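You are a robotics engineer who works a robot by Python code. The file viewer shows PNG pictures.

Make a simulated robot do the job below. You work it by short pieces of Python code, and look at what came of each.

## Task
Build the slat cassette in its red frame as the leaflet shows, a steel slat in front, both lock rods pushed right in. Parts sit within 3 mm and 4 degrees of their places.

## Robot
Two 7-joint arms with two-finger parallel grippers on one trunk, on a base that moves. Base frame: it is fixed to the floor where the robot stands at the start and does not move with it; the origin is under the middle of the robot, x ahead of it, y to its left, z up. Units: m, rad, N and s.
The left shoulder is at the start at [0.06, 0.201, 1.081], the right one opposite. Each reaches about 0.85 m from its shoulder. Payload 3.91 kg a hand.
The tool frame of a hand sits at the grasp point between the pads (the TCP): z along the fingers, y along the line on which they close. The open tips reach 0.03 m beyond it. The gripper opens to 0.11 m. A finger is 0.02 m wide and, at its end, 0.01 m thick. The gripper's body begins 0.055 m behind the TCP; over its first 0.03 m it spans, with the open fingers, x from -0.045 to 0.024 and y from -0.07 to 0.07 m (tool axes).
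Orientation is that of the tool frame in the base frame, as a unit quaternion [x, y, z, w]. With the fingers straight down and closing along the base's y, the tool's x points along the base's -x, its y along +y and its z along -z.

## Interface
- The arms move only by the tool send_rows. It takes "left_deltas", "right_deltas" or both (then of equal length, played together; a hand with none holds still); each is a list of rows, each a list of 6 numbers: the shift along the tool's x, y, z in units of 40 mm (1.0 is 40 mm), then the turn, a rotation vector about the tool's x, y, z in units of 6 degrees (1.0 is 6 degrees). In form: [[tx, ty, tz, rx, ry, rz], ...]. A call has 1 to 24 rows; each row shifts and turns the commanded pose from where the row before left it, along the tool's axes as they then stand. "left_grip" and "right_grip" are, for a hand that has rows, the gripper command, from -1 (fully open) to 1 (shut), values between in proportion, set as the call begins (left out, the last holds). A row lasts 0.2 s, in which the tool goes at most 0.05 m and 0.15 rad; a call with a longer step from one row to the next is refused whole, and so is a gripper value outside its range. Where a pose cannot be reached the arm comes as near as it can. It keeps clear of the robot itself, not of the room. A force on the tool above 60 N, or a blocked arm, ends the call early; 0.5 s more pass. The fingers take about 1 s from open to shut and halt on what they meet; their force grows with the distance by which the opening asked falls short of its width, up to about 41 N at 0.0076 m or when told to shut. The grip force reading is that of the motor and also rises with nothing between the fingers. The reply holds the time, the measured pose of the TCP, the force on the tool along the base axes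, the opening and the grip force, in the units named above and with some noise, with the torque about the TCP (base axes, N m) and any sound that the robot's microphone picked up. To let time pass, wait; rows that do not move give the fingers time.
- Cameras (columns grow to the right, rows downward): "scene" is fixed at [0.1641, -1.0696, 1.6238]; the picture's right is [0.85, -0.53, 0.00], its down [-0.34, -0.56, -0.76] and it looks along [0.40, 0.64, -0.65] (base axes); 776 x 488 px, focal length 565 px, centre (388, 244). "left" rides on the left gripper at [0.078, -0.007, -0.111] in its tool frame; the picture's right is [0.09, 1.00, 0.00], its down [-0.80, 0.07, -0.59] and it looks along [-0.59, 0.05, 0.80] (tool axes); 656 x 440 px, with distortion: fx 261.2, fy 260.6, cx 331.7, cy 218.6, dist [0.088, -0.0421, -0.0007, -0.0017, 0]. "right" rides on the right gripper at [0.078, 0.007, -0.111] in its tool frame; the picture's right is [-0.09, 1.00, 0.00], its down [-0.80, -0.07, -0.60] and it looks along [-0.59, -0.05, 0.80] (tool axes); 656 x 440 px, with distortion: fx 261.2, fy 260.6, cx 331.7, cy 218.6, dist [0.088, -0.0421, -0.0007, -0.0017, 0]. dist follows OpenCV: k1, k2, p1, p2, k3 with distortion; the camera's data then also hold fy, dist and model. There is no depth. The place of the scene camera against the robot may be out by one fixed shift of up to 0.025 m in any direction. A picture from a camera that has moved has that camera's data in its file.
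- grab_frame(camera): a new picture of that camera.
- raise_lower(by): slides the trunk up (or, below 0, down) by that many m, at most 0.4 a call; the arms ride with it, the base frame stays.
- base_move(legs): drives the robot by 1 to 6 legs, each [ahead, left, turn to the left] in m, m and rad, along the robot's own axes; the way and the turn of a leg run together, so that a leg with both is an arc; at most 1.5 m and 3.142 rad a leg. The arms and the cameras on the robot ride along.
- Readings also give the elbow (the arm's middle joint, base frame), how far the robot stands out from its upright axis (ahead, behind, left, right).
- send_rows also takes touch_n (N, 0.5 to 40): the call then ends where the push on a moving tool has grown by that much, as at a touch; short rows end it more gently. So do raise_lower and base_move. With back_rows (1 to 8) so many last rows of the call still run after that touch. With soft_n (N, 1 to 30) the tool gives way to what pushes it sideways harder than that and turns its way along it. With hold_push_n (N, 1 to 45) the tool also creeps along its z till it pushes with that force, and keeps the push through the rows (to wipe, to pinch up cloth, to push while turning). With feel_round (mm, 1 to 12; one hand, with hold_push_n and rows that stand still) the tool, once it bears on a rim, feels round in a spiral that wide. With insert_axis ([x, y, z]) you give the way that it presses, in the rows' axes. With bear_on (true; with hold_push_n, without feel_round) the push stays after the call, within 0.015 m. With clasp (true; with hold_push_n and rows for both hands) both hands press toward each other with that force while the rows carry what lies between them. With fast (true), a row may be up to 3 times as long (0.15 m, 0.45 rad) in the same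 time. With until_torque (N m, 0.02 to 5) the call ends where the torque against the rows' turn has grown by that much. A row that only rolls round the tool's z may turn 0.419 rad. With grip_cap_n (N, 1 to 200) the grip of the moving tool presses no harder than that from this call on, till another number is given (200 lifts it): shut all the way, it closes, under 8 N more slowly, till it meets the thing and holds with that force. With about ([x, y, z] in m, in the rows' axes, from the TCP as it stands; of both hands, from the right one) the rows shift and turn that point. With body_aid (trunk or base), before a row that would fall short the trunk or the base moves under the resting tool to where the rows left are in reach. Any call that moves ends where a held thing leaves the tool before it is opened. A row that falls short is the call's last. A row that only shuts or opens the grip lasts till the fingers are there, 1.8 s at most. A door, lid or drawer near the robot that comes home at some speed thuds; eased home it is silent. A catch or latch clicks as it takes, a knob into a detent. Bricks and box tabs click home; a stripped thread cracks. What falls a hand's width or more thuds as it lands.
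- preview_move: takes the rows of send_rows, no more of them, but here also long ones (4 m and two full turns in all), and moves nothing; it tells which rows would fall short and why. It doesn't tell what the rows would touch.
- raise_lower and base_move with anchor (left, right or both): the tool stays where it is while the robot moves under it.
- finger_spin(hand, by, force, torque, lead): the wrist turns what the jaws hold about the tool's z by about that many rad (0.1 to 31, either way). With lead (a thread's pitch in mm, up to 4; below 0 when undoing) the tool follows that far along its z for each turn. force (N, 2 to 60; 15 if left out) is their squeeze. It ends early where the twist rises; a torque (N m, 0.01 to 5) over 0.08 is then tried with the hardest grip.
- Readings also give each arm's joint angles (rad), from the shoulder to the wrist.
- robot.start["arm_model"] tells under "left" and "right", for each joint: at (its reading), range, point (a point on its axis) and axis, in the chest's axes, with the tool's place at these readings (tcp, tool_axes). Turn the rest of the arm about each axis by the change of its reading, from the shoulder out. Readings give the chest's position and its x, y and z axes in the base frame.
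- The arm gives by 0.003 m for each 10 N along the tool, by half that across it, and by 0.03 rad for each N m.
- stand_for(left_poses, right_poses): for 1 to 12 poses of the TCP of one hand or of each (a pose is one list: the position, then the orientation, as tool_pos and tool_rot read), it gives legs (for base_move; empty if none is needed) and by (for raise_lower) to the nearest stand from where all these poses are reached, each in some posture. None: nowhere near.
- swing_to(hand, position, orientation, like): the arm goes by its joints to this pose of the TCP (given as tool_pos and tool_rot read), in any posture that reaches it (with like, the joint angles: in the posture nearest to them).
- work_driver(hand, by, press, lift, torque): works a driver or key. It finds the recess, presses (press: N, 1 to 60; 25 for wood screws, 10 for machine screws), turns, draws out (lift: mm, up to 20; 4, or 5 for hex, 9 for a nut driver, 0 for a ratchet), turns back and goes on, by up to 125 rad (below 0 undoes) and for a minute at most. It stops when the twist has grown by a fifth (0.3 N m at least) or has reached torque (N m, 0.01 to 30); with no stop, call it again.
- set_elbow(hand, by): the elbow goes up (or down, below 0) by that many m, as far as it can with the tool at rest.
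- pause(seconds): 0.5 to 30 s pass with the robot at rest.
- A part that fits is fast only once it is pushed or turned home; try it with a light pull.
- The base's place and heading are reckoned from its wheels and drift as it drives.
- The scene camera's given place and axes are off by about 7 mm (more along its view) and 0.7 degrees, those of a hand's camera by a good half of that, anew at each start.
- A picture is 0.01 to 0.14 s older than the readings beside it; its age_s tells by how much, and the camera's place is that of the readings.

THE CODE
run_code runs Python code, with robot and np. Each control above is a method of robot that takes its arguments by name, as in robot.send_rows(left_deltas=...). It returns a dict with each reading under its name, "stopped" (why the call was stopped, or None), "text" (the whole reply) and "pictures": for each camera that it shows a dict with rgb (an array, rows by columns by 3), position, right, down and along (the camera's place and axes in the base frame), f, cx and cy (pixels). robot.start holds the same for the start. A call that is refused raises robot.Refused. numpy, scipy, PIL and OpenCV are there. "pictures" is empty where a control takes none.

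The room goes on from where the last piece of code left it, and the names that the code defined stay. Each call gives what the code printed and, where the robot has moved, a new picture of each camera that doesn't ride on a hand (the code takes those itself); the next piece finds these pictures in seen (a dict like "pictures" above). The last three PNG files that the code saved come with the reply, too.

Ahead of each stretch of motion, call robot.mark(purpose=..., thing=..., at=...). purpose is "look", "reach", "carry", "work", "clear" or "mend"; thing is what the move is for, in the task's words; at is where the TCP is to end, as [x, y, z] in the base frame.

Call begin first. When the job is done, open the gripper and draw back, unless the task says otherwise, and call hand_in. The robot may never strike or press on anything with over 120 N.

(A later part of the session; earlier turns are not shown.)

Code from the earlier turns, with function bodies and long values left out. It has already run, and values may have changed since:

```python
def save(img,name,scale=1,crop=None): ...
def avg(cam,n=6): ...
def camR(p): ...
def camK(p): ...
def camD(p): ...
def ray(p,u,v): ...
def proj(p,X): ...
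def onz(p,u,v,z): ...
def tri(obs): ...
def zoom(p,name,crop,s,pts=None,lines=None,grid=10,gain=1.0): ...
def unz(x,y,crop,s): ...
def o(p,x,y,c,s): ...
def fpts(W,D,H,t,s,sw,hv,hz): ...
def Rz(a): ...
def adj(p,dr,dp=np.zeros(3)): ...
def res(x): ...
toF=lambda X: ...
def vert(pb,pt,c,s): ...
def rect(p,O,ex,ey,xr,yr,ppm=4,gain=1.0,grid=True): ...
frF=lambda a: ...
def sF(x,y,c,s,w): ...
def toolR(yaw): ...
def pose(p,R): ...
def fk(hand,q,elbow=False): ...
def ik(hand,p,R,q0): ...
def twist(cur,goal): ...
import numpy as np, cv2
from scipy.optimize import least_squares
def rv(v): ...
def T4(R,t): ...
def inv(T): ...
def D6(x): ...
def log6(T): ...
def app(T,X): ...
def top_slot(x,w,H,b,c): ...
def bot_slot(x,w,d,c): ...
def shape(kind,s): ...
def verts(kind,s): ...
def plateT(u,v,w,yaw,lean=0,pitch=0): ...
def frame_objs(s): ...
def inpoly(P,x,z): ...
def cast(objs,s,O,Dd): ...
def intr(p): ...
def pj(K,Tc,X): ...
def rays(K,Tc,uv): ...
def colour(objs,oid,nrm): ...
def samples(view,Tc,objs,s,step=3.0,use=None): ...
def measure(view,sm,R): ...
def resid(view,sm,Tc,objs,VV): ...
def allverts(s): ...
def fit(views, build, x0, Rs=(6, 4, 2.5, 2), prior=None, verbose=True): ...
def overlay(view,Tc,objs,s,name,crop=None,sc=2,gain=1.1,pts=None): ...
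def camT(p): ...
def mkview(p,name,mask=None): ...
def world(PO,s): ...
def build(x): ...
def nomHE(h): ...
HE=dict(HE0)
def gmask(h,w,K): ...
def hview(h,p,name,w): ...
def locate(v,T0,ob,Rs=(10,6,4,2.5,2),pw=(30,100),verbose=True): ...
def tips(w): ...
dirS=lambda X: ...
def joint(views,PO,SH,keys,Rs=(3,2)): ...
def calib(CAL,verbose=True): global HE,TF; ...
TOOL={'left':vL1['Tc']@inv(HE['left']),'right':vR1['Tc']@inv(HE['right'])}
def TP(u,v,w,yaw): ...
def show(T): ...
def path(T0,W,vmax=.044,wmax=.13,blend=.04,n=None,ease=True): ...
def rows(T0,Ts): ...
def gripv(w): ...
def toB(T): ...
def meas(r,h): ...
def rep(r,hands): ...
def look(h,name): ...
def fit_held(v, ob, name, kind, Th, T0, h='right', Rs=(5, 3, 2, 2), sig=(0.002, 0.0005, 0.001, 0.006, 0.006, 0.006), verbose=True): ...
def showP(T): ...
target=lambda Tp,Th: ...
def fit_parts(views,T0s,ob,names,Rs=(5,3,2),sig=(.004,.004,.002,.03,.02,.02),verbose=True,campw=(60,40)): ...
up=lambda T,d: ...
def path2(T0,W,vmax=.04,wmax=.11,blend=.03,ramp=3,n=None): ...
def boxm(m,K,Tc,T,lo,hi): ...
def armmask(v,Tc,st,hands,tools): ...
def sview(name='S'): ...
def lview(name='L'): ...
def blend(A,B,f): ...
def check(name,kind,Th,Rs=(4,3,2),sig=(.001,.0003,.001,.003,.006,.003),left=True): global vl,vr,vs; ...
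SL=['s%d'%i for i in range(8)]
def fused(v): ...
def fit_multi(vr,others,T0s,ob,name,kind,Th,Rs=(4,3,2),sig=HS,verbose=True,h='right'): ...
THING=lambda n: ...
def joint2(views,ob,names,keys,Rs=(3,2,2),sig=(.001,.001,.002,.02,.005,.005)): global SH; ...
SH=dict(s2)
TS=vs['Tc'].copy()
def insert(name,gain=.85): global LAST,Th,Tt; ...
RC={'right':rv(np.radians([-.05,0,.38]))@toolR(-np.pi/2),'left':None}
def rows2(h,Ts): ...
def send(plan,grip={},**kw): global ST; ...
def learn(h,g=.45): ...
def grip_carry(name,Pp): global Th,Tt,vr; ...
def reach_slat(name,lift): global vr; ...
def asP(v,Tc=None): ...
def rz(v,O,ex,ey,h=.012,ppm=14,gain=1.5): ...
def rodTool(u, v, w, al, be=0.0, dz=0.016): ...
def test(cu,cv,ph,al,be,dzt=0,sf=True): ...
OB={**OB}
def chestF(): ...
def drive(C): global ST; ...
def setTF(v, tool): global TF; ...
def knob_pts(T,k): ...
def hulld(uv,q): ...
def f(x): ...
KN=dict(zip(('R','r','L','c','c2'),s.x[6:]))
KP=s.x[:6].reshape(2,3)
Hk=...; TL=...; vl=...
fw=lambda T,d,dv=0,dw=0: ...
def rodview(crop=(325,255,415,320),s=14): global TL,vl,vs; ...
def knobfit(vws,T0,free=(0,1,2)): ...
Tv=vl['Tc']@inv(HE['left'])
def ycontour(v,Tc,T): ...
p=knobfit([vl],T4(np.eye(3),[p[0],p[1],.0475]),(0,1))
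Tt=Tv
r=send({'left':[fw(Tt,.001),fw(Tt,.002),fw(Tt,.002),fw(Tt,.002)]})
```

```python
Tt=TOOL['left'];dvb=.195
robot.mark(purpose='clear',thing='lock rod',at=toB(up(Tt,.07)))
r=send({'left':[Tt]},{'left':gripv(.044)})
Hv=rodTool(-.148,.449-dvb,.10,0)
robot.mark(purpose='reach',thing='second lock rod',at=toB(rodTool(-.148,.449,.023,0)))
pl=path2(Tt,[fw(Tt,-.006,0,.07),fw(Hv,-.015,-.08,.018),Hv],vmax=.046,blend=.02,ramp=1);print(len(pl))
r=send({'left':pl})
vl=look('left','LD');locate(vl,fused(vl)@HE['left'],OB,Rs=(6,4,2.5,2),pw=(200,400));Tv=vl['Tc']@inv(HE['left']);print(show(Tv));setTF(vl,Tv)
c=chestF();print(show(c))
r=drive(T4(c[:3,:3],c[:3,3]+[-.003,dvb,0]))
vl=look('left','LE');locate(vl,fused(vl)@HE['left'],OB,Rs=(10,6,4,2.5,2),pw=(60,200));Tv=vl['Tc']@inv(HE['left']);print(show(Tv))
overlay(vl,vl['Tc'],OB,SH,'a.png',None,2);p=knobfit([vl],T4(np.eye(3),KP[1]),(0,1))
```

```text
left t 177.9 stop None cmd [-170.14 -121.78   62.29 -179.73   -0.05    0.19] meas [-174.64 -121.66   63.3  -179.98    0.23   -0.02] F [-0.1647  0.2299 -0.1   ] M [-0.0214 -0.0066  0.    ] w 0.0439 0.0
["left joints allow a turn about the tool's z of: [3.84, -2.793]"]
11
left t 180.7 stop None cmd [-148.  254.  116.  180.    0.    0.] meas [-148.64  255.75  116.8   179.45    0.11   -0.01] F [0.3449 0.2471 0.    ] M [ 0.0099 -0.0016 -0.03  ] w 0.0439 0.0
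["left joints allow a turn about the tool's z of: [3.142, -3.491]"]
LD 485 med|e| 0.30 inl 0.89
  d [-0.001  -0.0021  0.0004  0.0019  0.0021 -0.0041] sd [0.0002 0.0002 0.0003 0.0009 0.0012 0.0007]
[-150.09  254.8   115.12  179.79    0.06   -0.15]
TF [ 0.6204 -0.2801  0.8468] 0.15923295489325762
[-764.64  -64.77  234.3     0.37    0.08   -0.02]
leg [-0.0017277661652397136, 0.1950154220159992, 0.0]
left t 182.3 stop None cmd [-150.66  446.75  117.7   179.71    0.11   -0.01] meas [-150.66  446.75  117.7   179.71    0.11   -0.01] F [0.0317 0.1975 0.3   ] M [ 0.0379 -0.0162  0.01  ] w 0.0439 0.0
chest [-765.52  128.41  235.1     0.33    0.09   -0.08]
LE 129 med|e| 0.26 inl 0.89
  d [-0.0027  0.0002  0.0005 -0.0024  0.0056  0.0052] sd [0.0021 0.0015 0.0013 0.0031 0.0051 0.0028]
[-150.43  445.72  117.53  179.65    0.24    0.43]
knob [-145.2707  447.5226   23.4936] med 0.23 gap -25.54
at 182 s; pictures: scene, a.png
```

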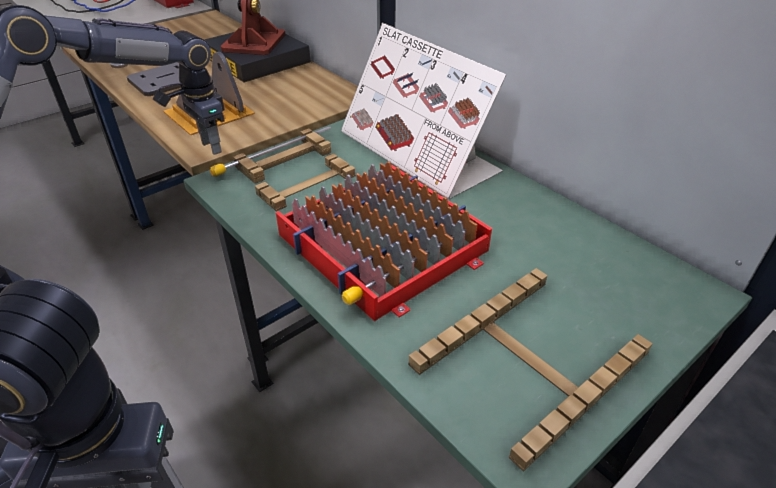

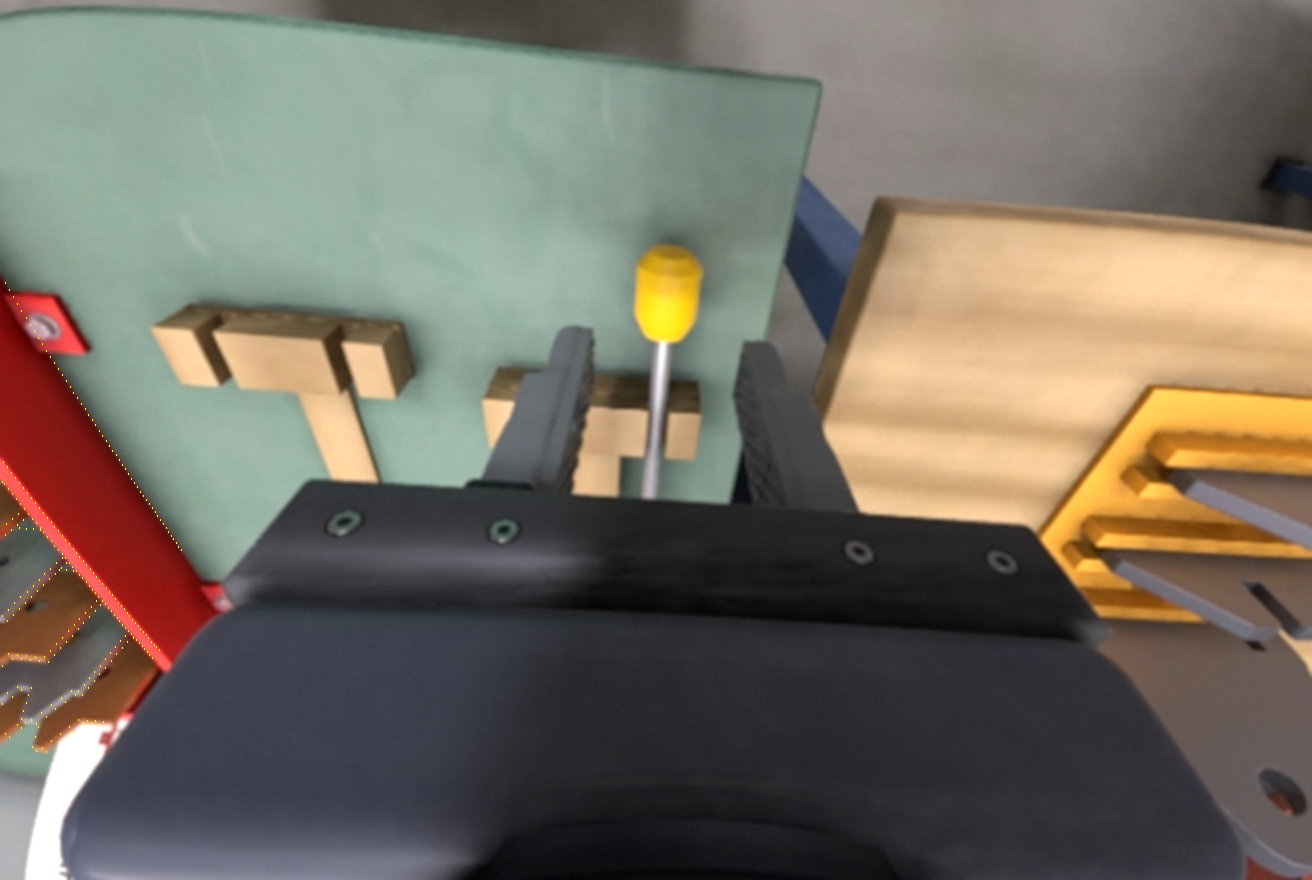

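```python
Tv=fused(vl);vl['Tc']=Tv@HE['left'];p=knobfit([vl],T4(np.eye(3),[KP[1,0],KP[1,1],.023]),(0,1));Tv=fw(Tv,KP[1,0]-p[0],KP[1,1]-p[1]);print(show(Tv));setTF(vl,Tv)
TOOL['left']=Tv;RC['left']=Tv[:3,:3].copy()
G=rodTool(-.1483,.4491,.0228,0)
r=send({'left':[up(G,.063),up(G,.038),up(G,.014),G]})
r=send({'left':[G]},{'left':1})
vG2=look('left','LG2');vG2['Tc']=fused(vG2)@HE['left'];p=knobfit([vG2],T4(np.eye(3),[KP[1,0],KP[1,1],.023]),(0,1));print(show(fused(vG2)))
if .022<r['left_gripper_width']<.027:
    robot.mark(purpose='carry',thing='second lock rod',at=toB(rodTool(-.505,.122,.048,0)))
    S_=rodTool(-.505,.122,.049,0);W=[up(G,.045),rodTool(-.25,.40,.115,0),rodTool(-.505,.128,.125,0),S_]
    pl=path2(G,W,vmax=.043,blend=.02,ramp=2);pv=robot.preview_move(left_deltas=rows(G,pl))['text'];print(len(pl),pv)
    for T in pl: print(app(T,[-.338,0,.016]).round(3),end=' ')
    if 'every row' in pv:
        r=send({'left':pl});print(r['left_joint angles'])
        vl=look('left','LF');vs=sview();TL=fused(vl);print(show(TL));Tk=TL@Hk
        zoom(asP(vs,TS),'a.png',(252,200,312,250),20,lines=[(app(Tk,[.017,0,0]),app(Tk,[.338,0,0]))],pts=[[-.154,.122,.048]])
        zoom(asP(vs,TS),'b.png',(80,180,340,360),5,lines=[(app(Tk,[.017,0,0]),app(Tk,[.338,0,0]))],pts=[[-.154,.122,.048]])
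```

```text
knob [-146.1722  448.6042   23.    ] med 0.22 gap -24.64
[-152.54  448.04  117.62  179.7     0.14   -0.01]
TF [ 0.6216 -0.2804  0.8468] 0.1592329548932585
left t 183.9 stop None cmd [-148.3  449.1   38.8  180.     0.     0. ] meas [-148.36  449.95   38.    179.71    0.11   -0.01] F [-0.0036  0.6083  0.5   ] M [0.0624 0.0102 0.    ] w 0.0439 0.1
["left joints allow a turn about the tool's z of: [3.142, -3.491]"]
left t 184.9 stop None cmd [-148.3  449.1   38.8  180.     0.     0. ] meas [-147.77  451.07   37.4  -179.83    0.22   -0.13] F [-0.707   0.0123  2.2   ] M [-0.0312 -0.0051 -0.01  ] w 0.0247 41.1
["left joints allow a turn about the tool's z of: [3.142, -3.491]"]
knob [-148.8164  450.2098   23.    ] med 0.55 gap -22.0
[-148.17  450.59   37.75 -179.81    0.19   -0.12]
17 every row is in reach
[0.19  0.449 0.037] [0.187 0.448 0.062] [0.159 0.434 0.082] [0.125 0.418 0.098] [0.091 0.4   0.113] [0.062 0.372 0.116] [0.034 0.342 0.117] [0.006 0.312 0.118] [-0.022  0.282  0.119] [-0.05   0.252  0.12 ] [-0.079  0.222  0.122] [-0.107  0.192  0.123] [-0.135  0.162  0.124] [-0.161  0.134  0.122] [-0.167  0.125  0.09 ] [-0.167  0.123  0.063] [-0.167  0.122  0.049] left t 188.8 stop None cmd [-505.  122.   65.  180.    0.    0.] meas [-505.    123.06   63.4  -179.83   -0.11    0.01] F [ 1.0191  0.0389 -1.9   ] M [-0.0106  0.1232 -0.02  ] w 0.0247 40.8
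["left joints allow a turn about the tool's z of: [4.887, -2.793]"]
[-0.843, 0.682, -0.052, 2.203, -0.407, 0.548, 1.175]
[-504.62  122.97   63.24 -179.78   -0.11    0.06]
at 189 s; pictures: scene, a.png, b.png
```

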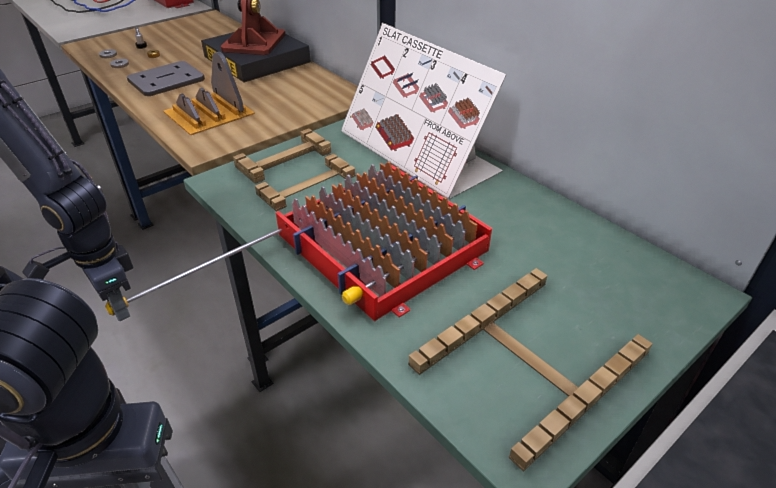

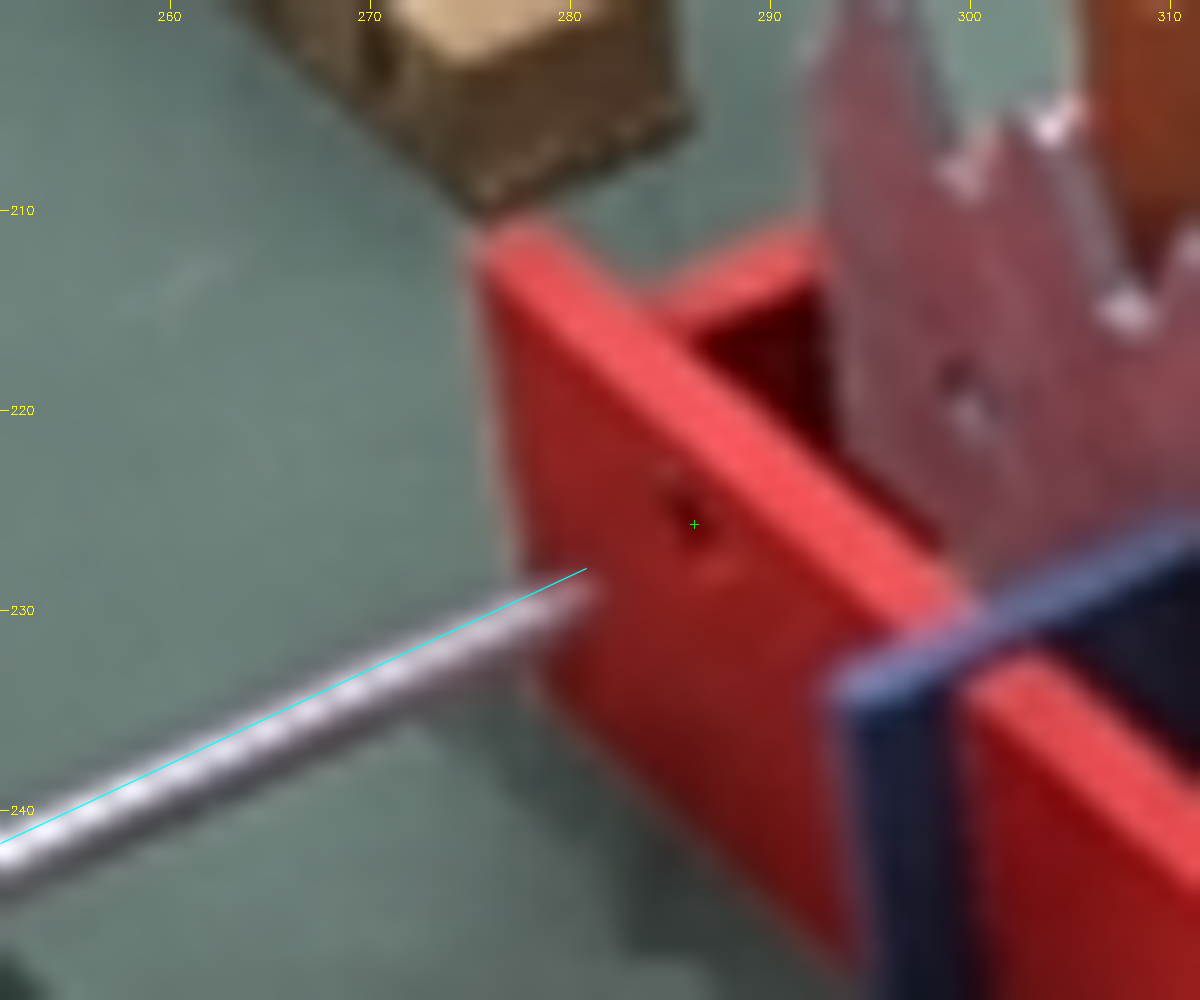

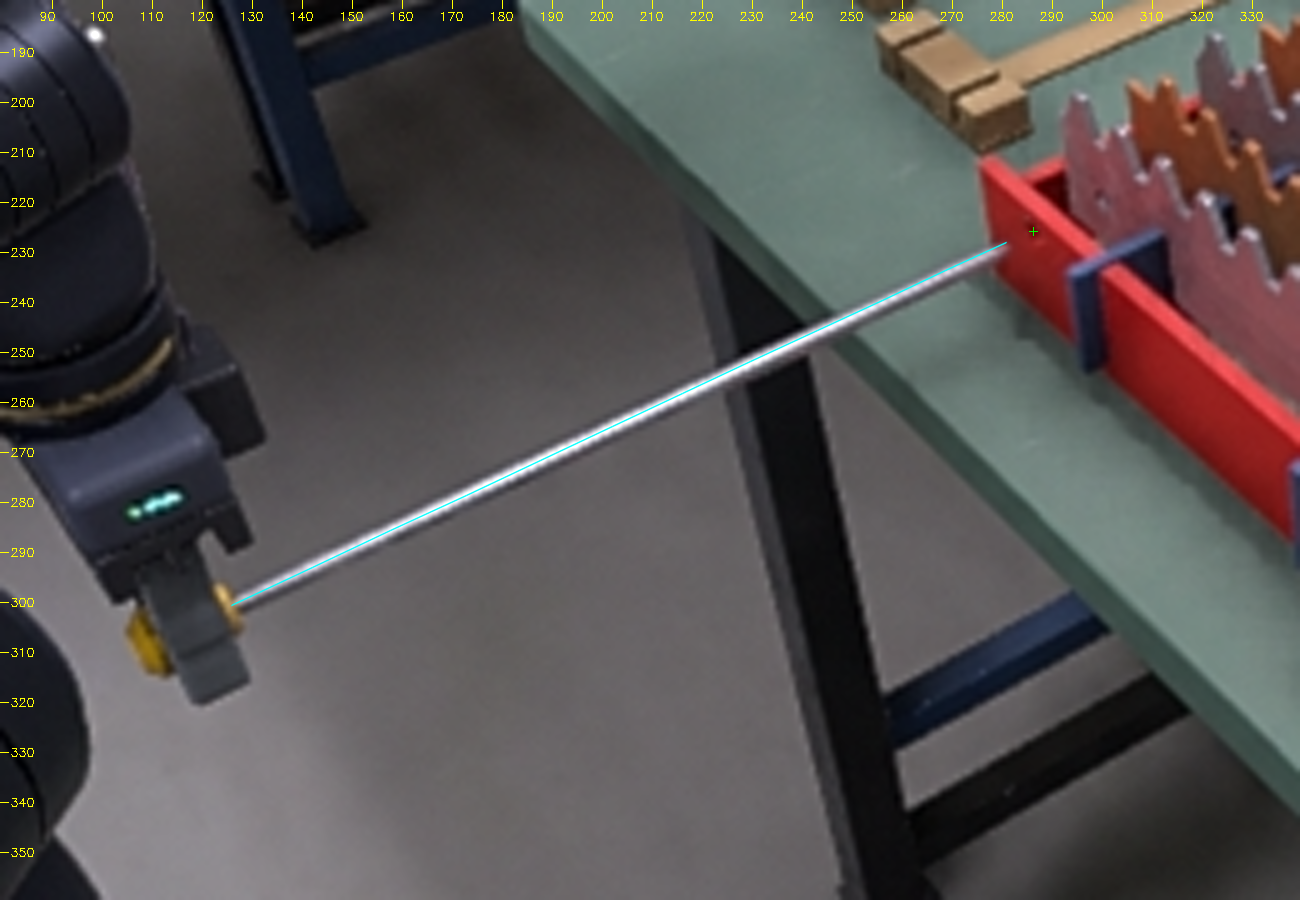

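```python
robot.mark(purpose='work',thing='second lock rod',at=toB(rodTool(-.171,.122,.048,0)))
Tt=TOOL['left']
r=send({'left':[fw(Tt,d,-.0004,.0026) for d in (.004,.009,.015,.022,.03,.04,.05,.06,.07)]},touch_n=7)
rodview((252,180,342,250),14)
```

```text
left t 192.7 stop None cmd [-435.   121.6   67.6  180.     0.     0. ] meas [-435.05  122.87   66.6  -179.95   -0.11    0.01] F [ 0.3668 -0.8692 -0.9   ] M [-0.0122  0.1134 -0.07  ] w 0.0247 40.8
["left joints allow a turn about the tool's z of: [4.712, -3.316]"]
[-435.56  123.42   67.14 -179.96   -0.06   -0.05] tip [-96.6078 123.7263  50.9144]
at 193 s; pictures: scene, a.png
```

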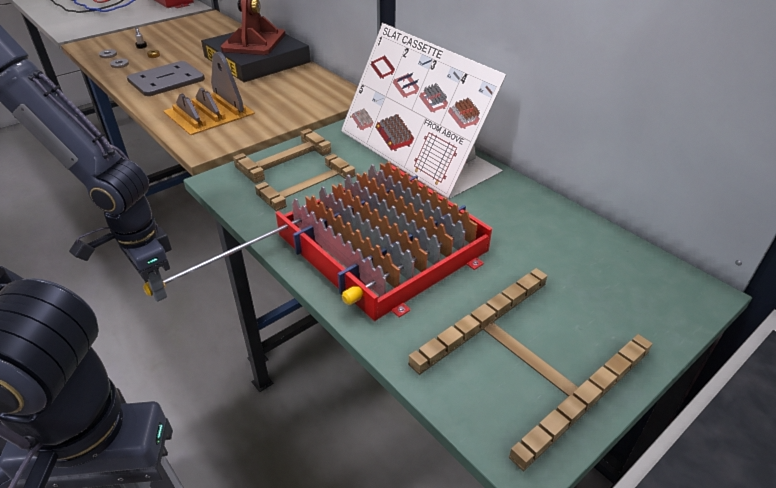

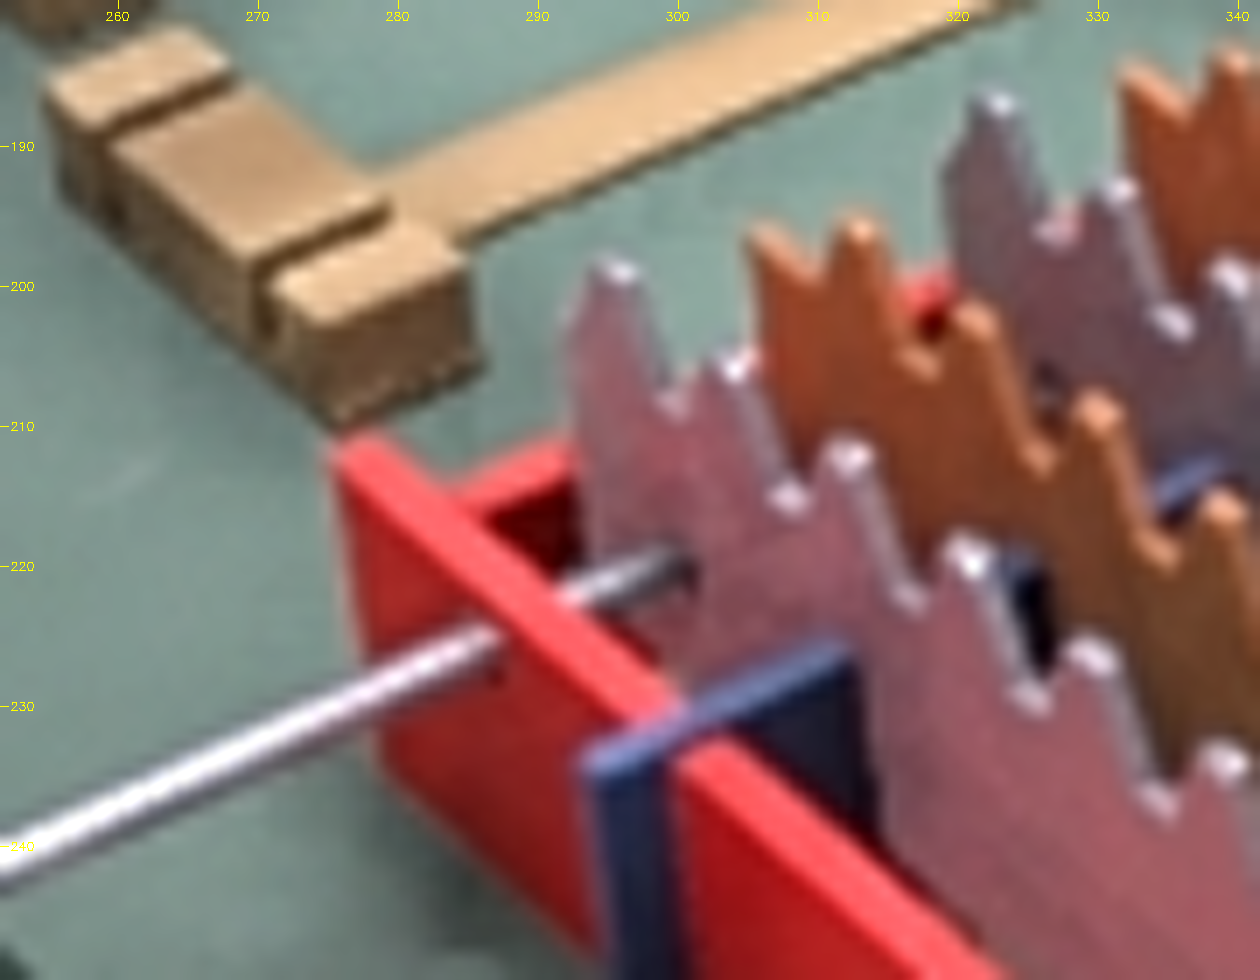

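```python
Tt=TOOL['left'];ds=[.03,.06,.09,.12,.15,.18,.21,.235,.250,.256,.260,.263,.266,.269,.272,.275]
r=send({'left':[fw(Tt,d,-.001*min(1,d/.15),-.0026*min(1,d/.12)) for d in ds]},touch_n=14)
rodview((252,150,432,280),8)
vl['mask'][150:240,305:362]=1
locate(vl,TL@HE['left'],OB,Rs=(6,4,2.5,2),pw=(200,400));Tv=vl['Tc']@inv(HE['left']);print(show(Tv),(Tv@Hk)[:3,3])
p=knobfit([vl],T4(np.eye(3),[*(Tv@Hk)[:2,3],.0475]),(0,1))
overlay(vl,vl['Tc'],OB,SH,'c.png',(0,0,656,380),2);
```

```text
left t 204.5 stop stopped in row 16 (left hand): the force on the tool changed by as much as was asked; the commanded pose now lies on the row's line, as far along as the tool got cmd [-171.91  120.42   63.7  -179.72   -0.33    0.14] meas [-171.91  120.42   63.7  -179.72   -0.33    0.14] F [-3.5775  1.6886 -0.5   ] M [ 0.0238  0.1481 -0.01  ] w 0.0247 40.8
["left joints allow a turn about the tool's z of: [3.84, -2.793]", "stopped in row 16 (left hand): the force on the tool changed by as much as was asked; the commanded pose now lies on the row's line, as far along as the tool got"]
[-171.37  121.17   63.4  -179.74   -0.32    0.11] tip [167.5023 122.8132  45.6601]
LC 210 med|e| 0.27 inl 0.85
  d [-0.0002  0.0016  0.0012  0.0057 -0.0026  0.0055] sd [0.0002 0.0002 0.0004 0.0012 0.0018 0.0008]
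[-170.    120.78   62.96  179.92   -0.65    0.15] [-0.1692  0.1209  0.0471]
knob [-170.9792  120.8307   47.5   ] med 0.86 gap 0.16
at 205 s; pictures: scene, a.png, c.png
```

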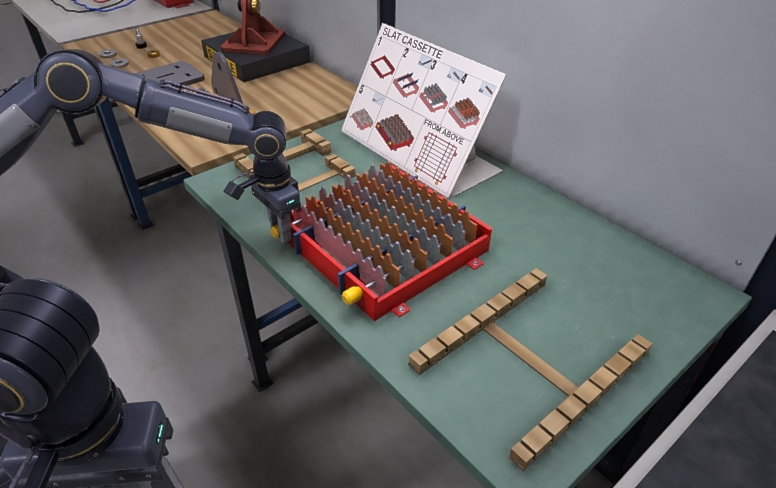

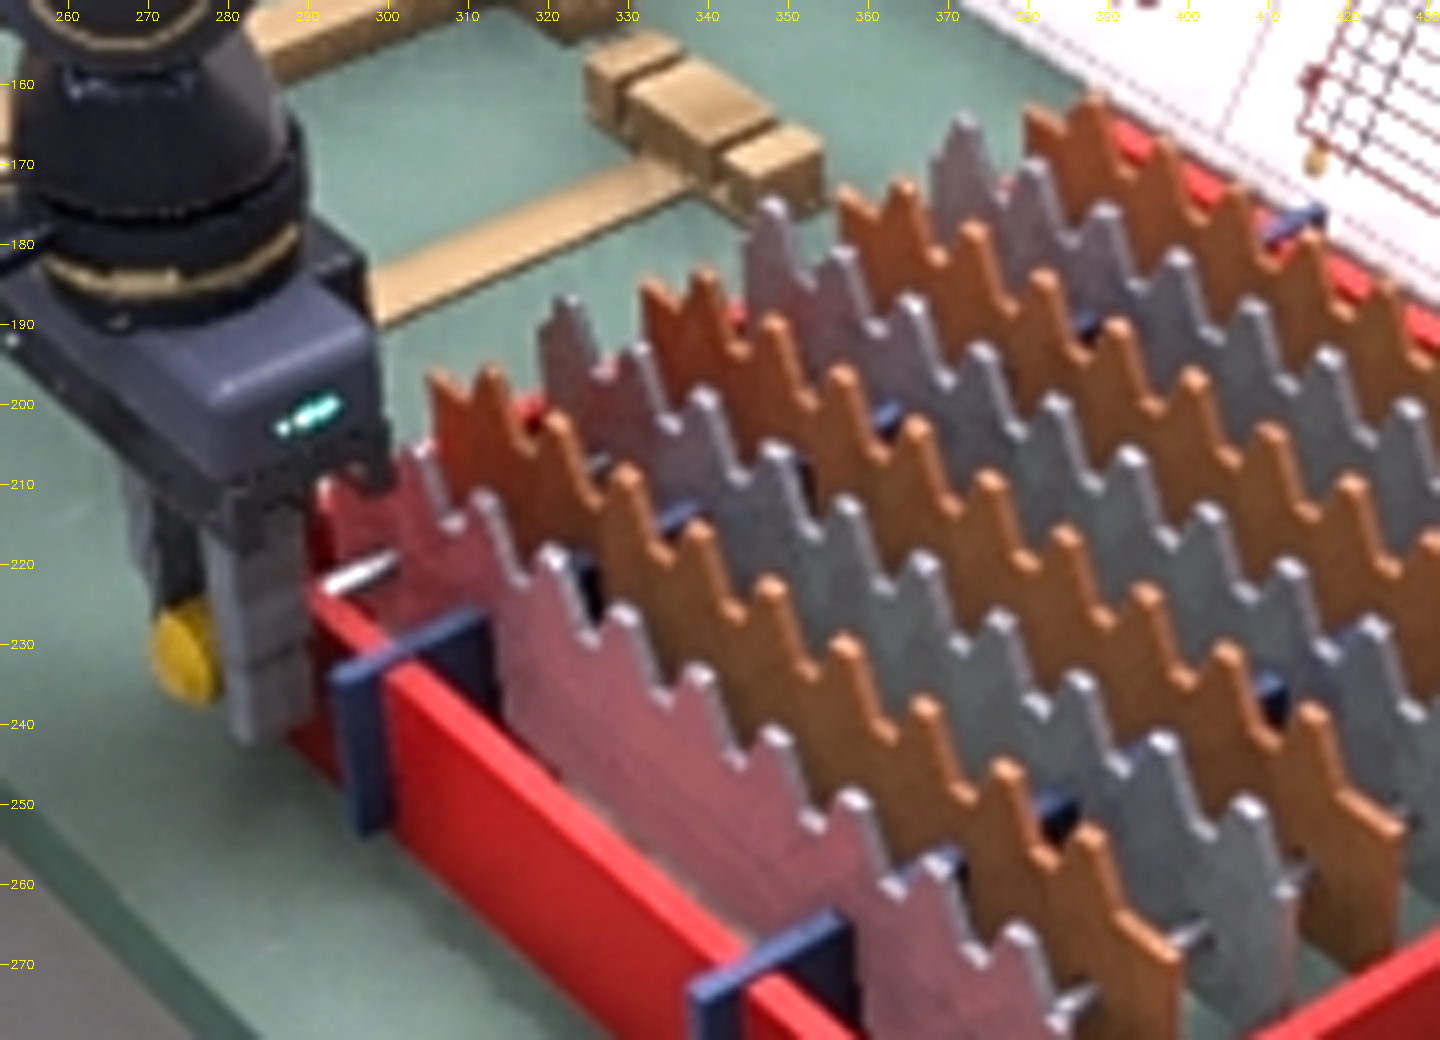

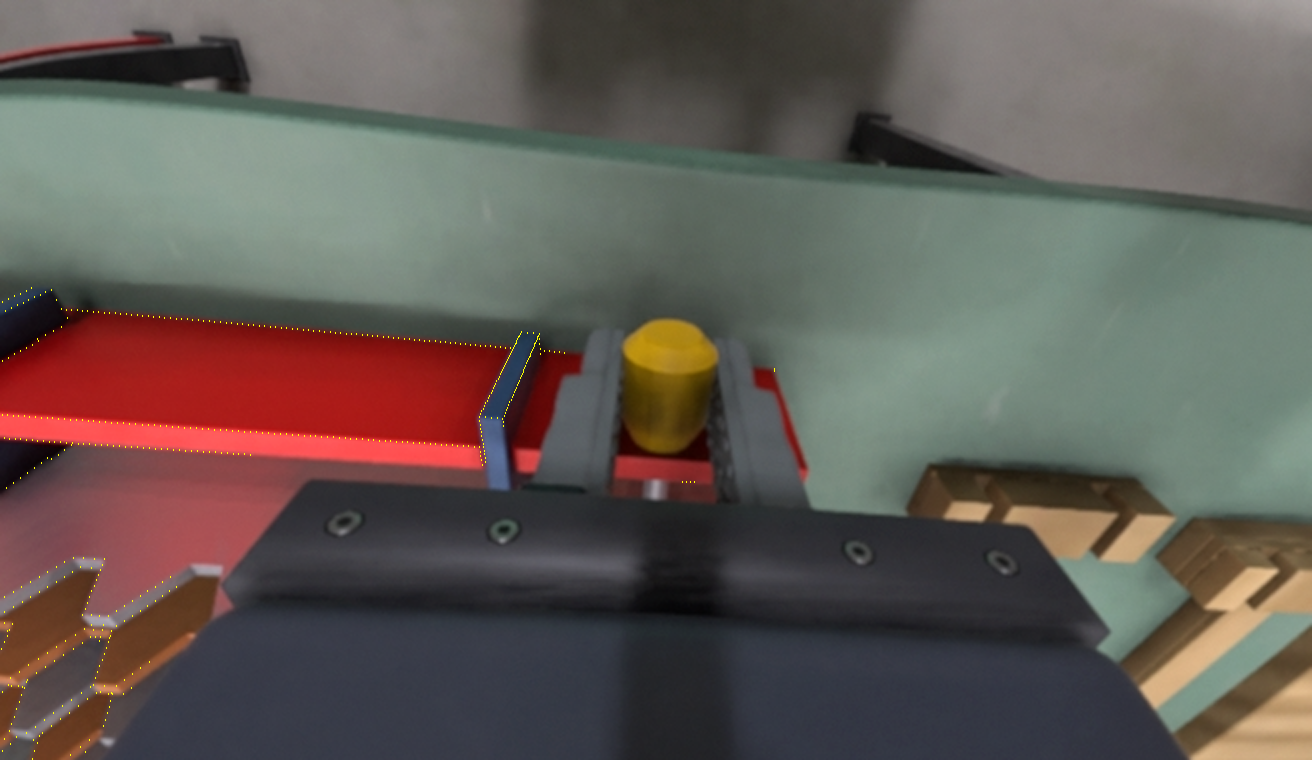

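```python
TOOL['left']=Tv;Tt=Tv;E=TP(-.21,.13,.24,np.pi)
robot.mark(purpose='clear',thing='second lock rod',at=toB(E))
r=send({'left':[Tt]},{'left':gripv(.044)})
r=send({'left':path2(Tt,[fw(Tt,-.005,0,.07),E],vmax=.045,blend=.02,ramp=1)})
vl=look('left','LZ');vs=sview()
o2=fit_parts([vs,vl],[TS,fused(vl)@HE['left']],OB,['c1','c2']+SL,Rs=(4,2.5,2),sig=(.002,.002,.003,.02,.02,.01),campw=(300,300))
for sg in (-1,1): knobfit([vs,vl],T4(np.eye(3),[-.171,sg*.122,.047]))
zoom(asP(vs),'a.png',(255,150,505,330),6,grid=0);save(vl['rgb'],'b.png',2)
```

```text
left t 205.3 stop None cmd [-170.    120.78   62.96  179.92   -0.65    0.15] meas [-169.95  120.61   63.6  -179.83   -0.02   -0.23] F [ 0.3949 -0.0634  0.1   ] M [-0.0032 -0.0197  0.    ] w 0.0439 0.0
["left joints allow a turn about the tool's z of: [3.84, -2.793]"]
left t 207.0 stop None cmd [-210.  130.  240.  180.    0.    0.] meas [-210.27  130.63  240.6  -179.95    0.66   -0.4 ] F [-0.5448  0.3913  0.1   ] M [0.0229 0.0166 0.02  ] w 0.0439 0.0
["left joints allow a turn about the tool's z of: [3.84, -2.793]"]
S 517 med|e| 0.19 inl 0.93
LZ 460 med|e| 0.25 inl 0.95
c1 [ 0.67 74.54  9.55  0.06  0.07  0.06] sd [ 0.4  0.9  0.9 14.4  5.4  4.4]
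c2 [  0.59 -75.65   9.6   -0.08  -0.02  -0.14] sd [ 0.3  0.6  0.4 11.   3.3  2.4]
s0 [-118.28   -0.67   23.54   90.08    0.04    0.43] sd [0.2 0.4 0.4 6.  3.  1.7]
s1 [-49.52  -0.75  23.51  90.01   0.22  -0.17] sd [ 0.3  0.7  0.5 11.4  3.8  2.4]
s2 [18.59  0.17 23.74 89.8  -0.03  0.03] sd [ 1.5  1.2  1.8 14.9 10.4  3.5]
s3 [86.11 -0.14 24.1  90.   -0.16  0.17] sd [ 1.4  1.4  1.6 17.   9.7  3.8]
s4 [-84.14   0.03  23.67  90.02   0.01  -0.39] sd [ 0.3  0.6  0.5 10.5  3.4  2.4]
s5 [-15.69  -0.18  23.78  89.88   0.26   0.23] sd [ 0.6  0.8  1.2 14.1  9.3  3.6]
s6 [53.27  0.59 24.25 89.89  0.18  0.48] sd [ 1.4  1.3  1.8 15.9 11.8  4.7]
s7 [120.6   -0.14  23.32  90.05  -0.2    0.09] sd [ 1.5  1.5  2.2 18.3 15.6  5.8]
knob [-170.5865 -122.108    48.2603] med 0.22 gap -0.23
knob [-171.0987  121.3134   48.7698] med 0.33 gap 0.28
at 207 s; pictures: scene, a.png, b.png
```

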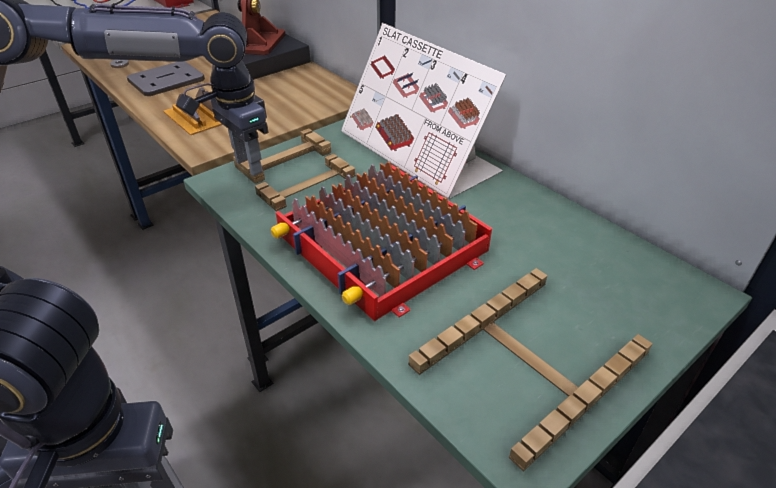

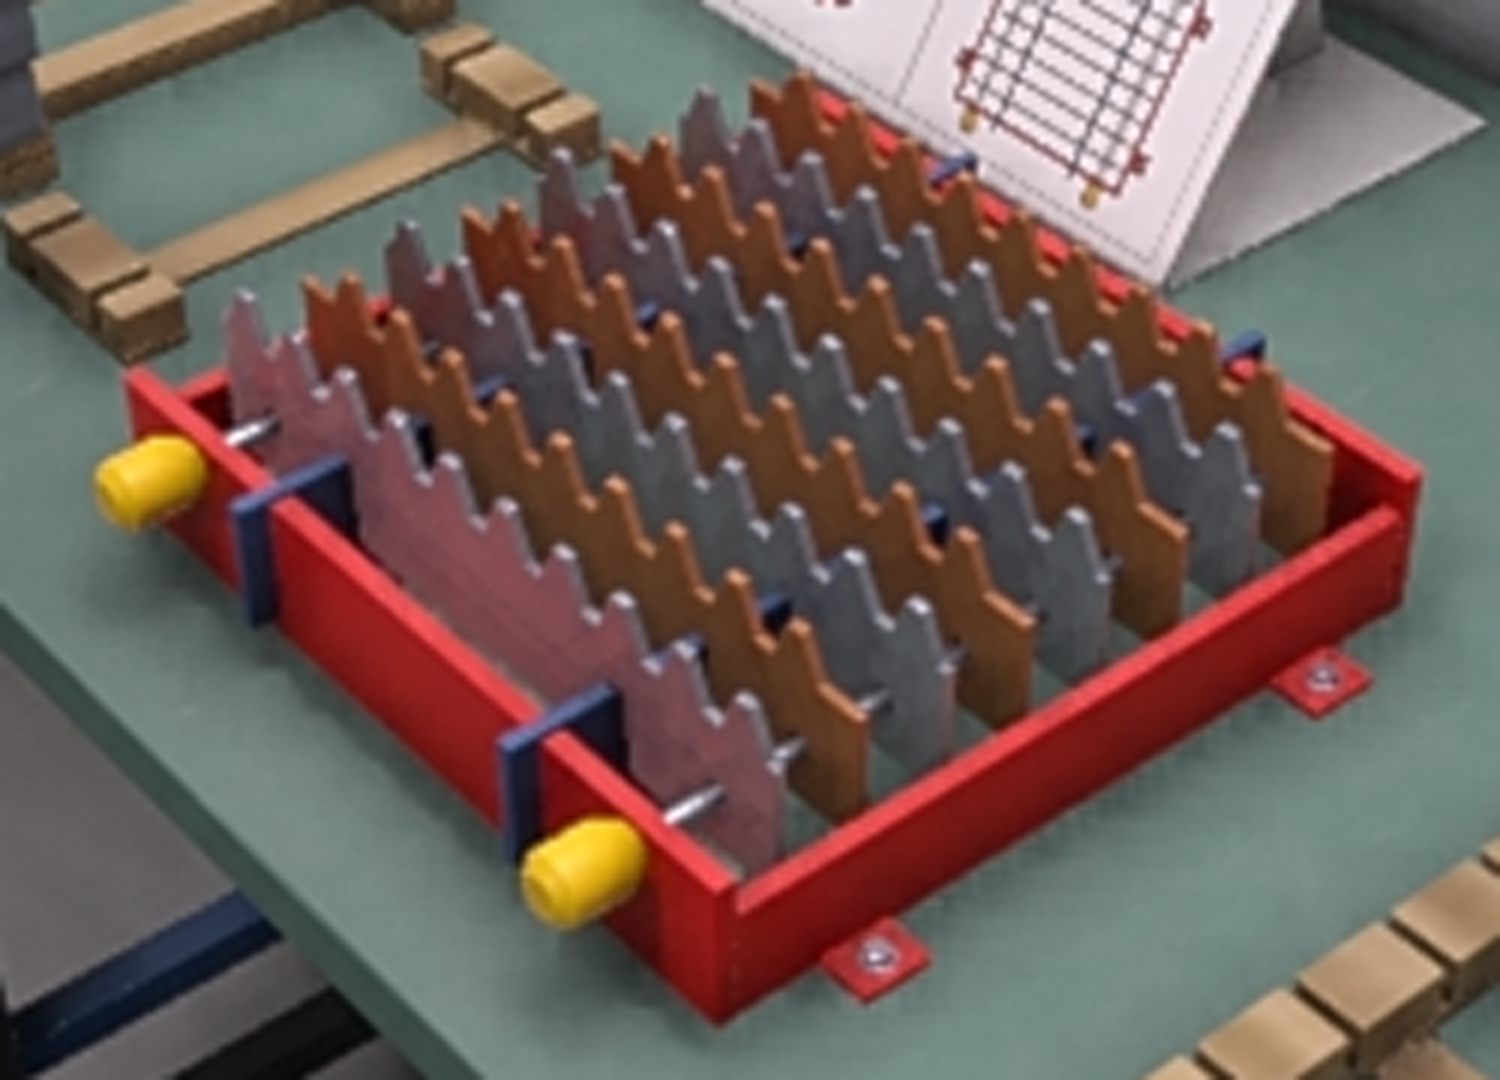

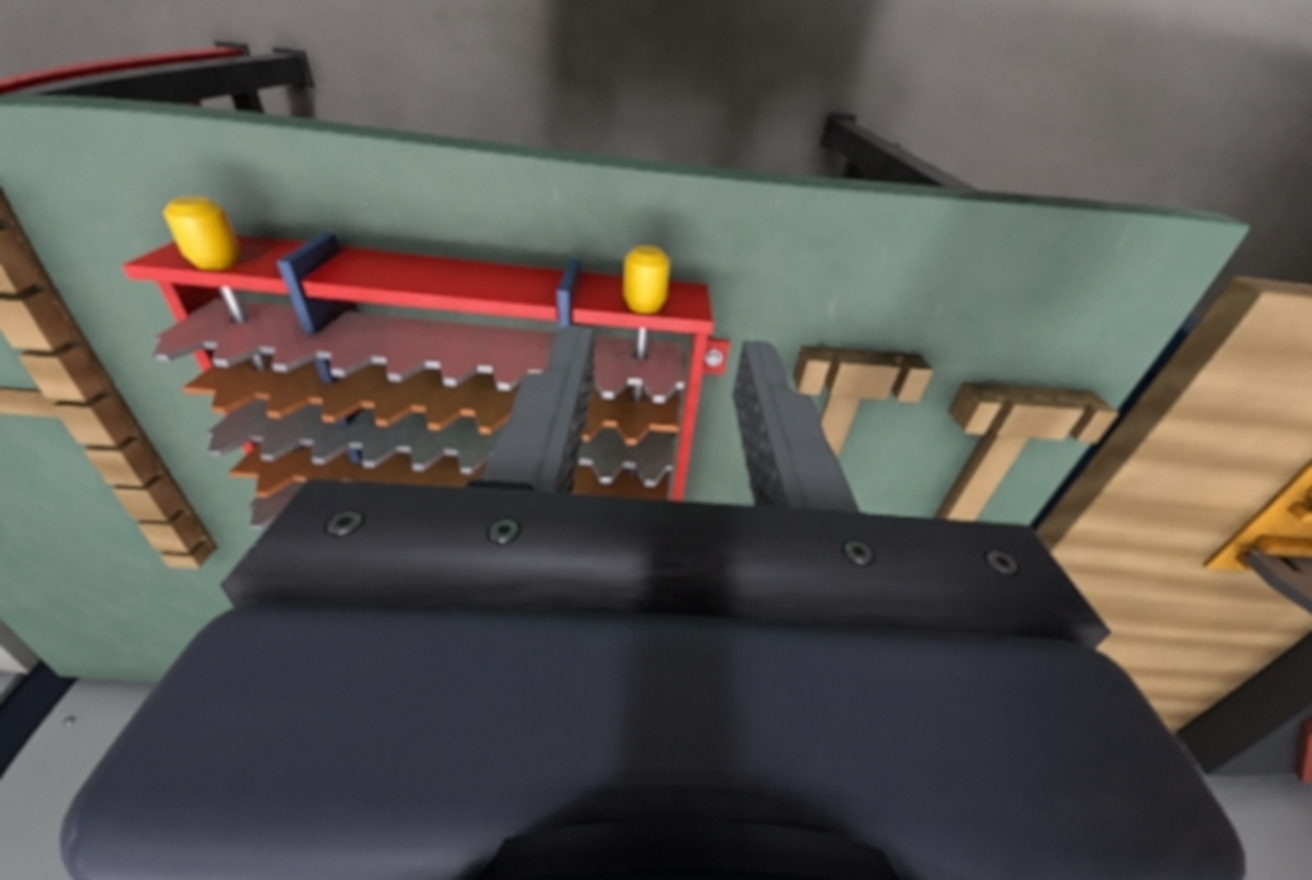

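Request:
hand_in()

```text
Handed in.
```

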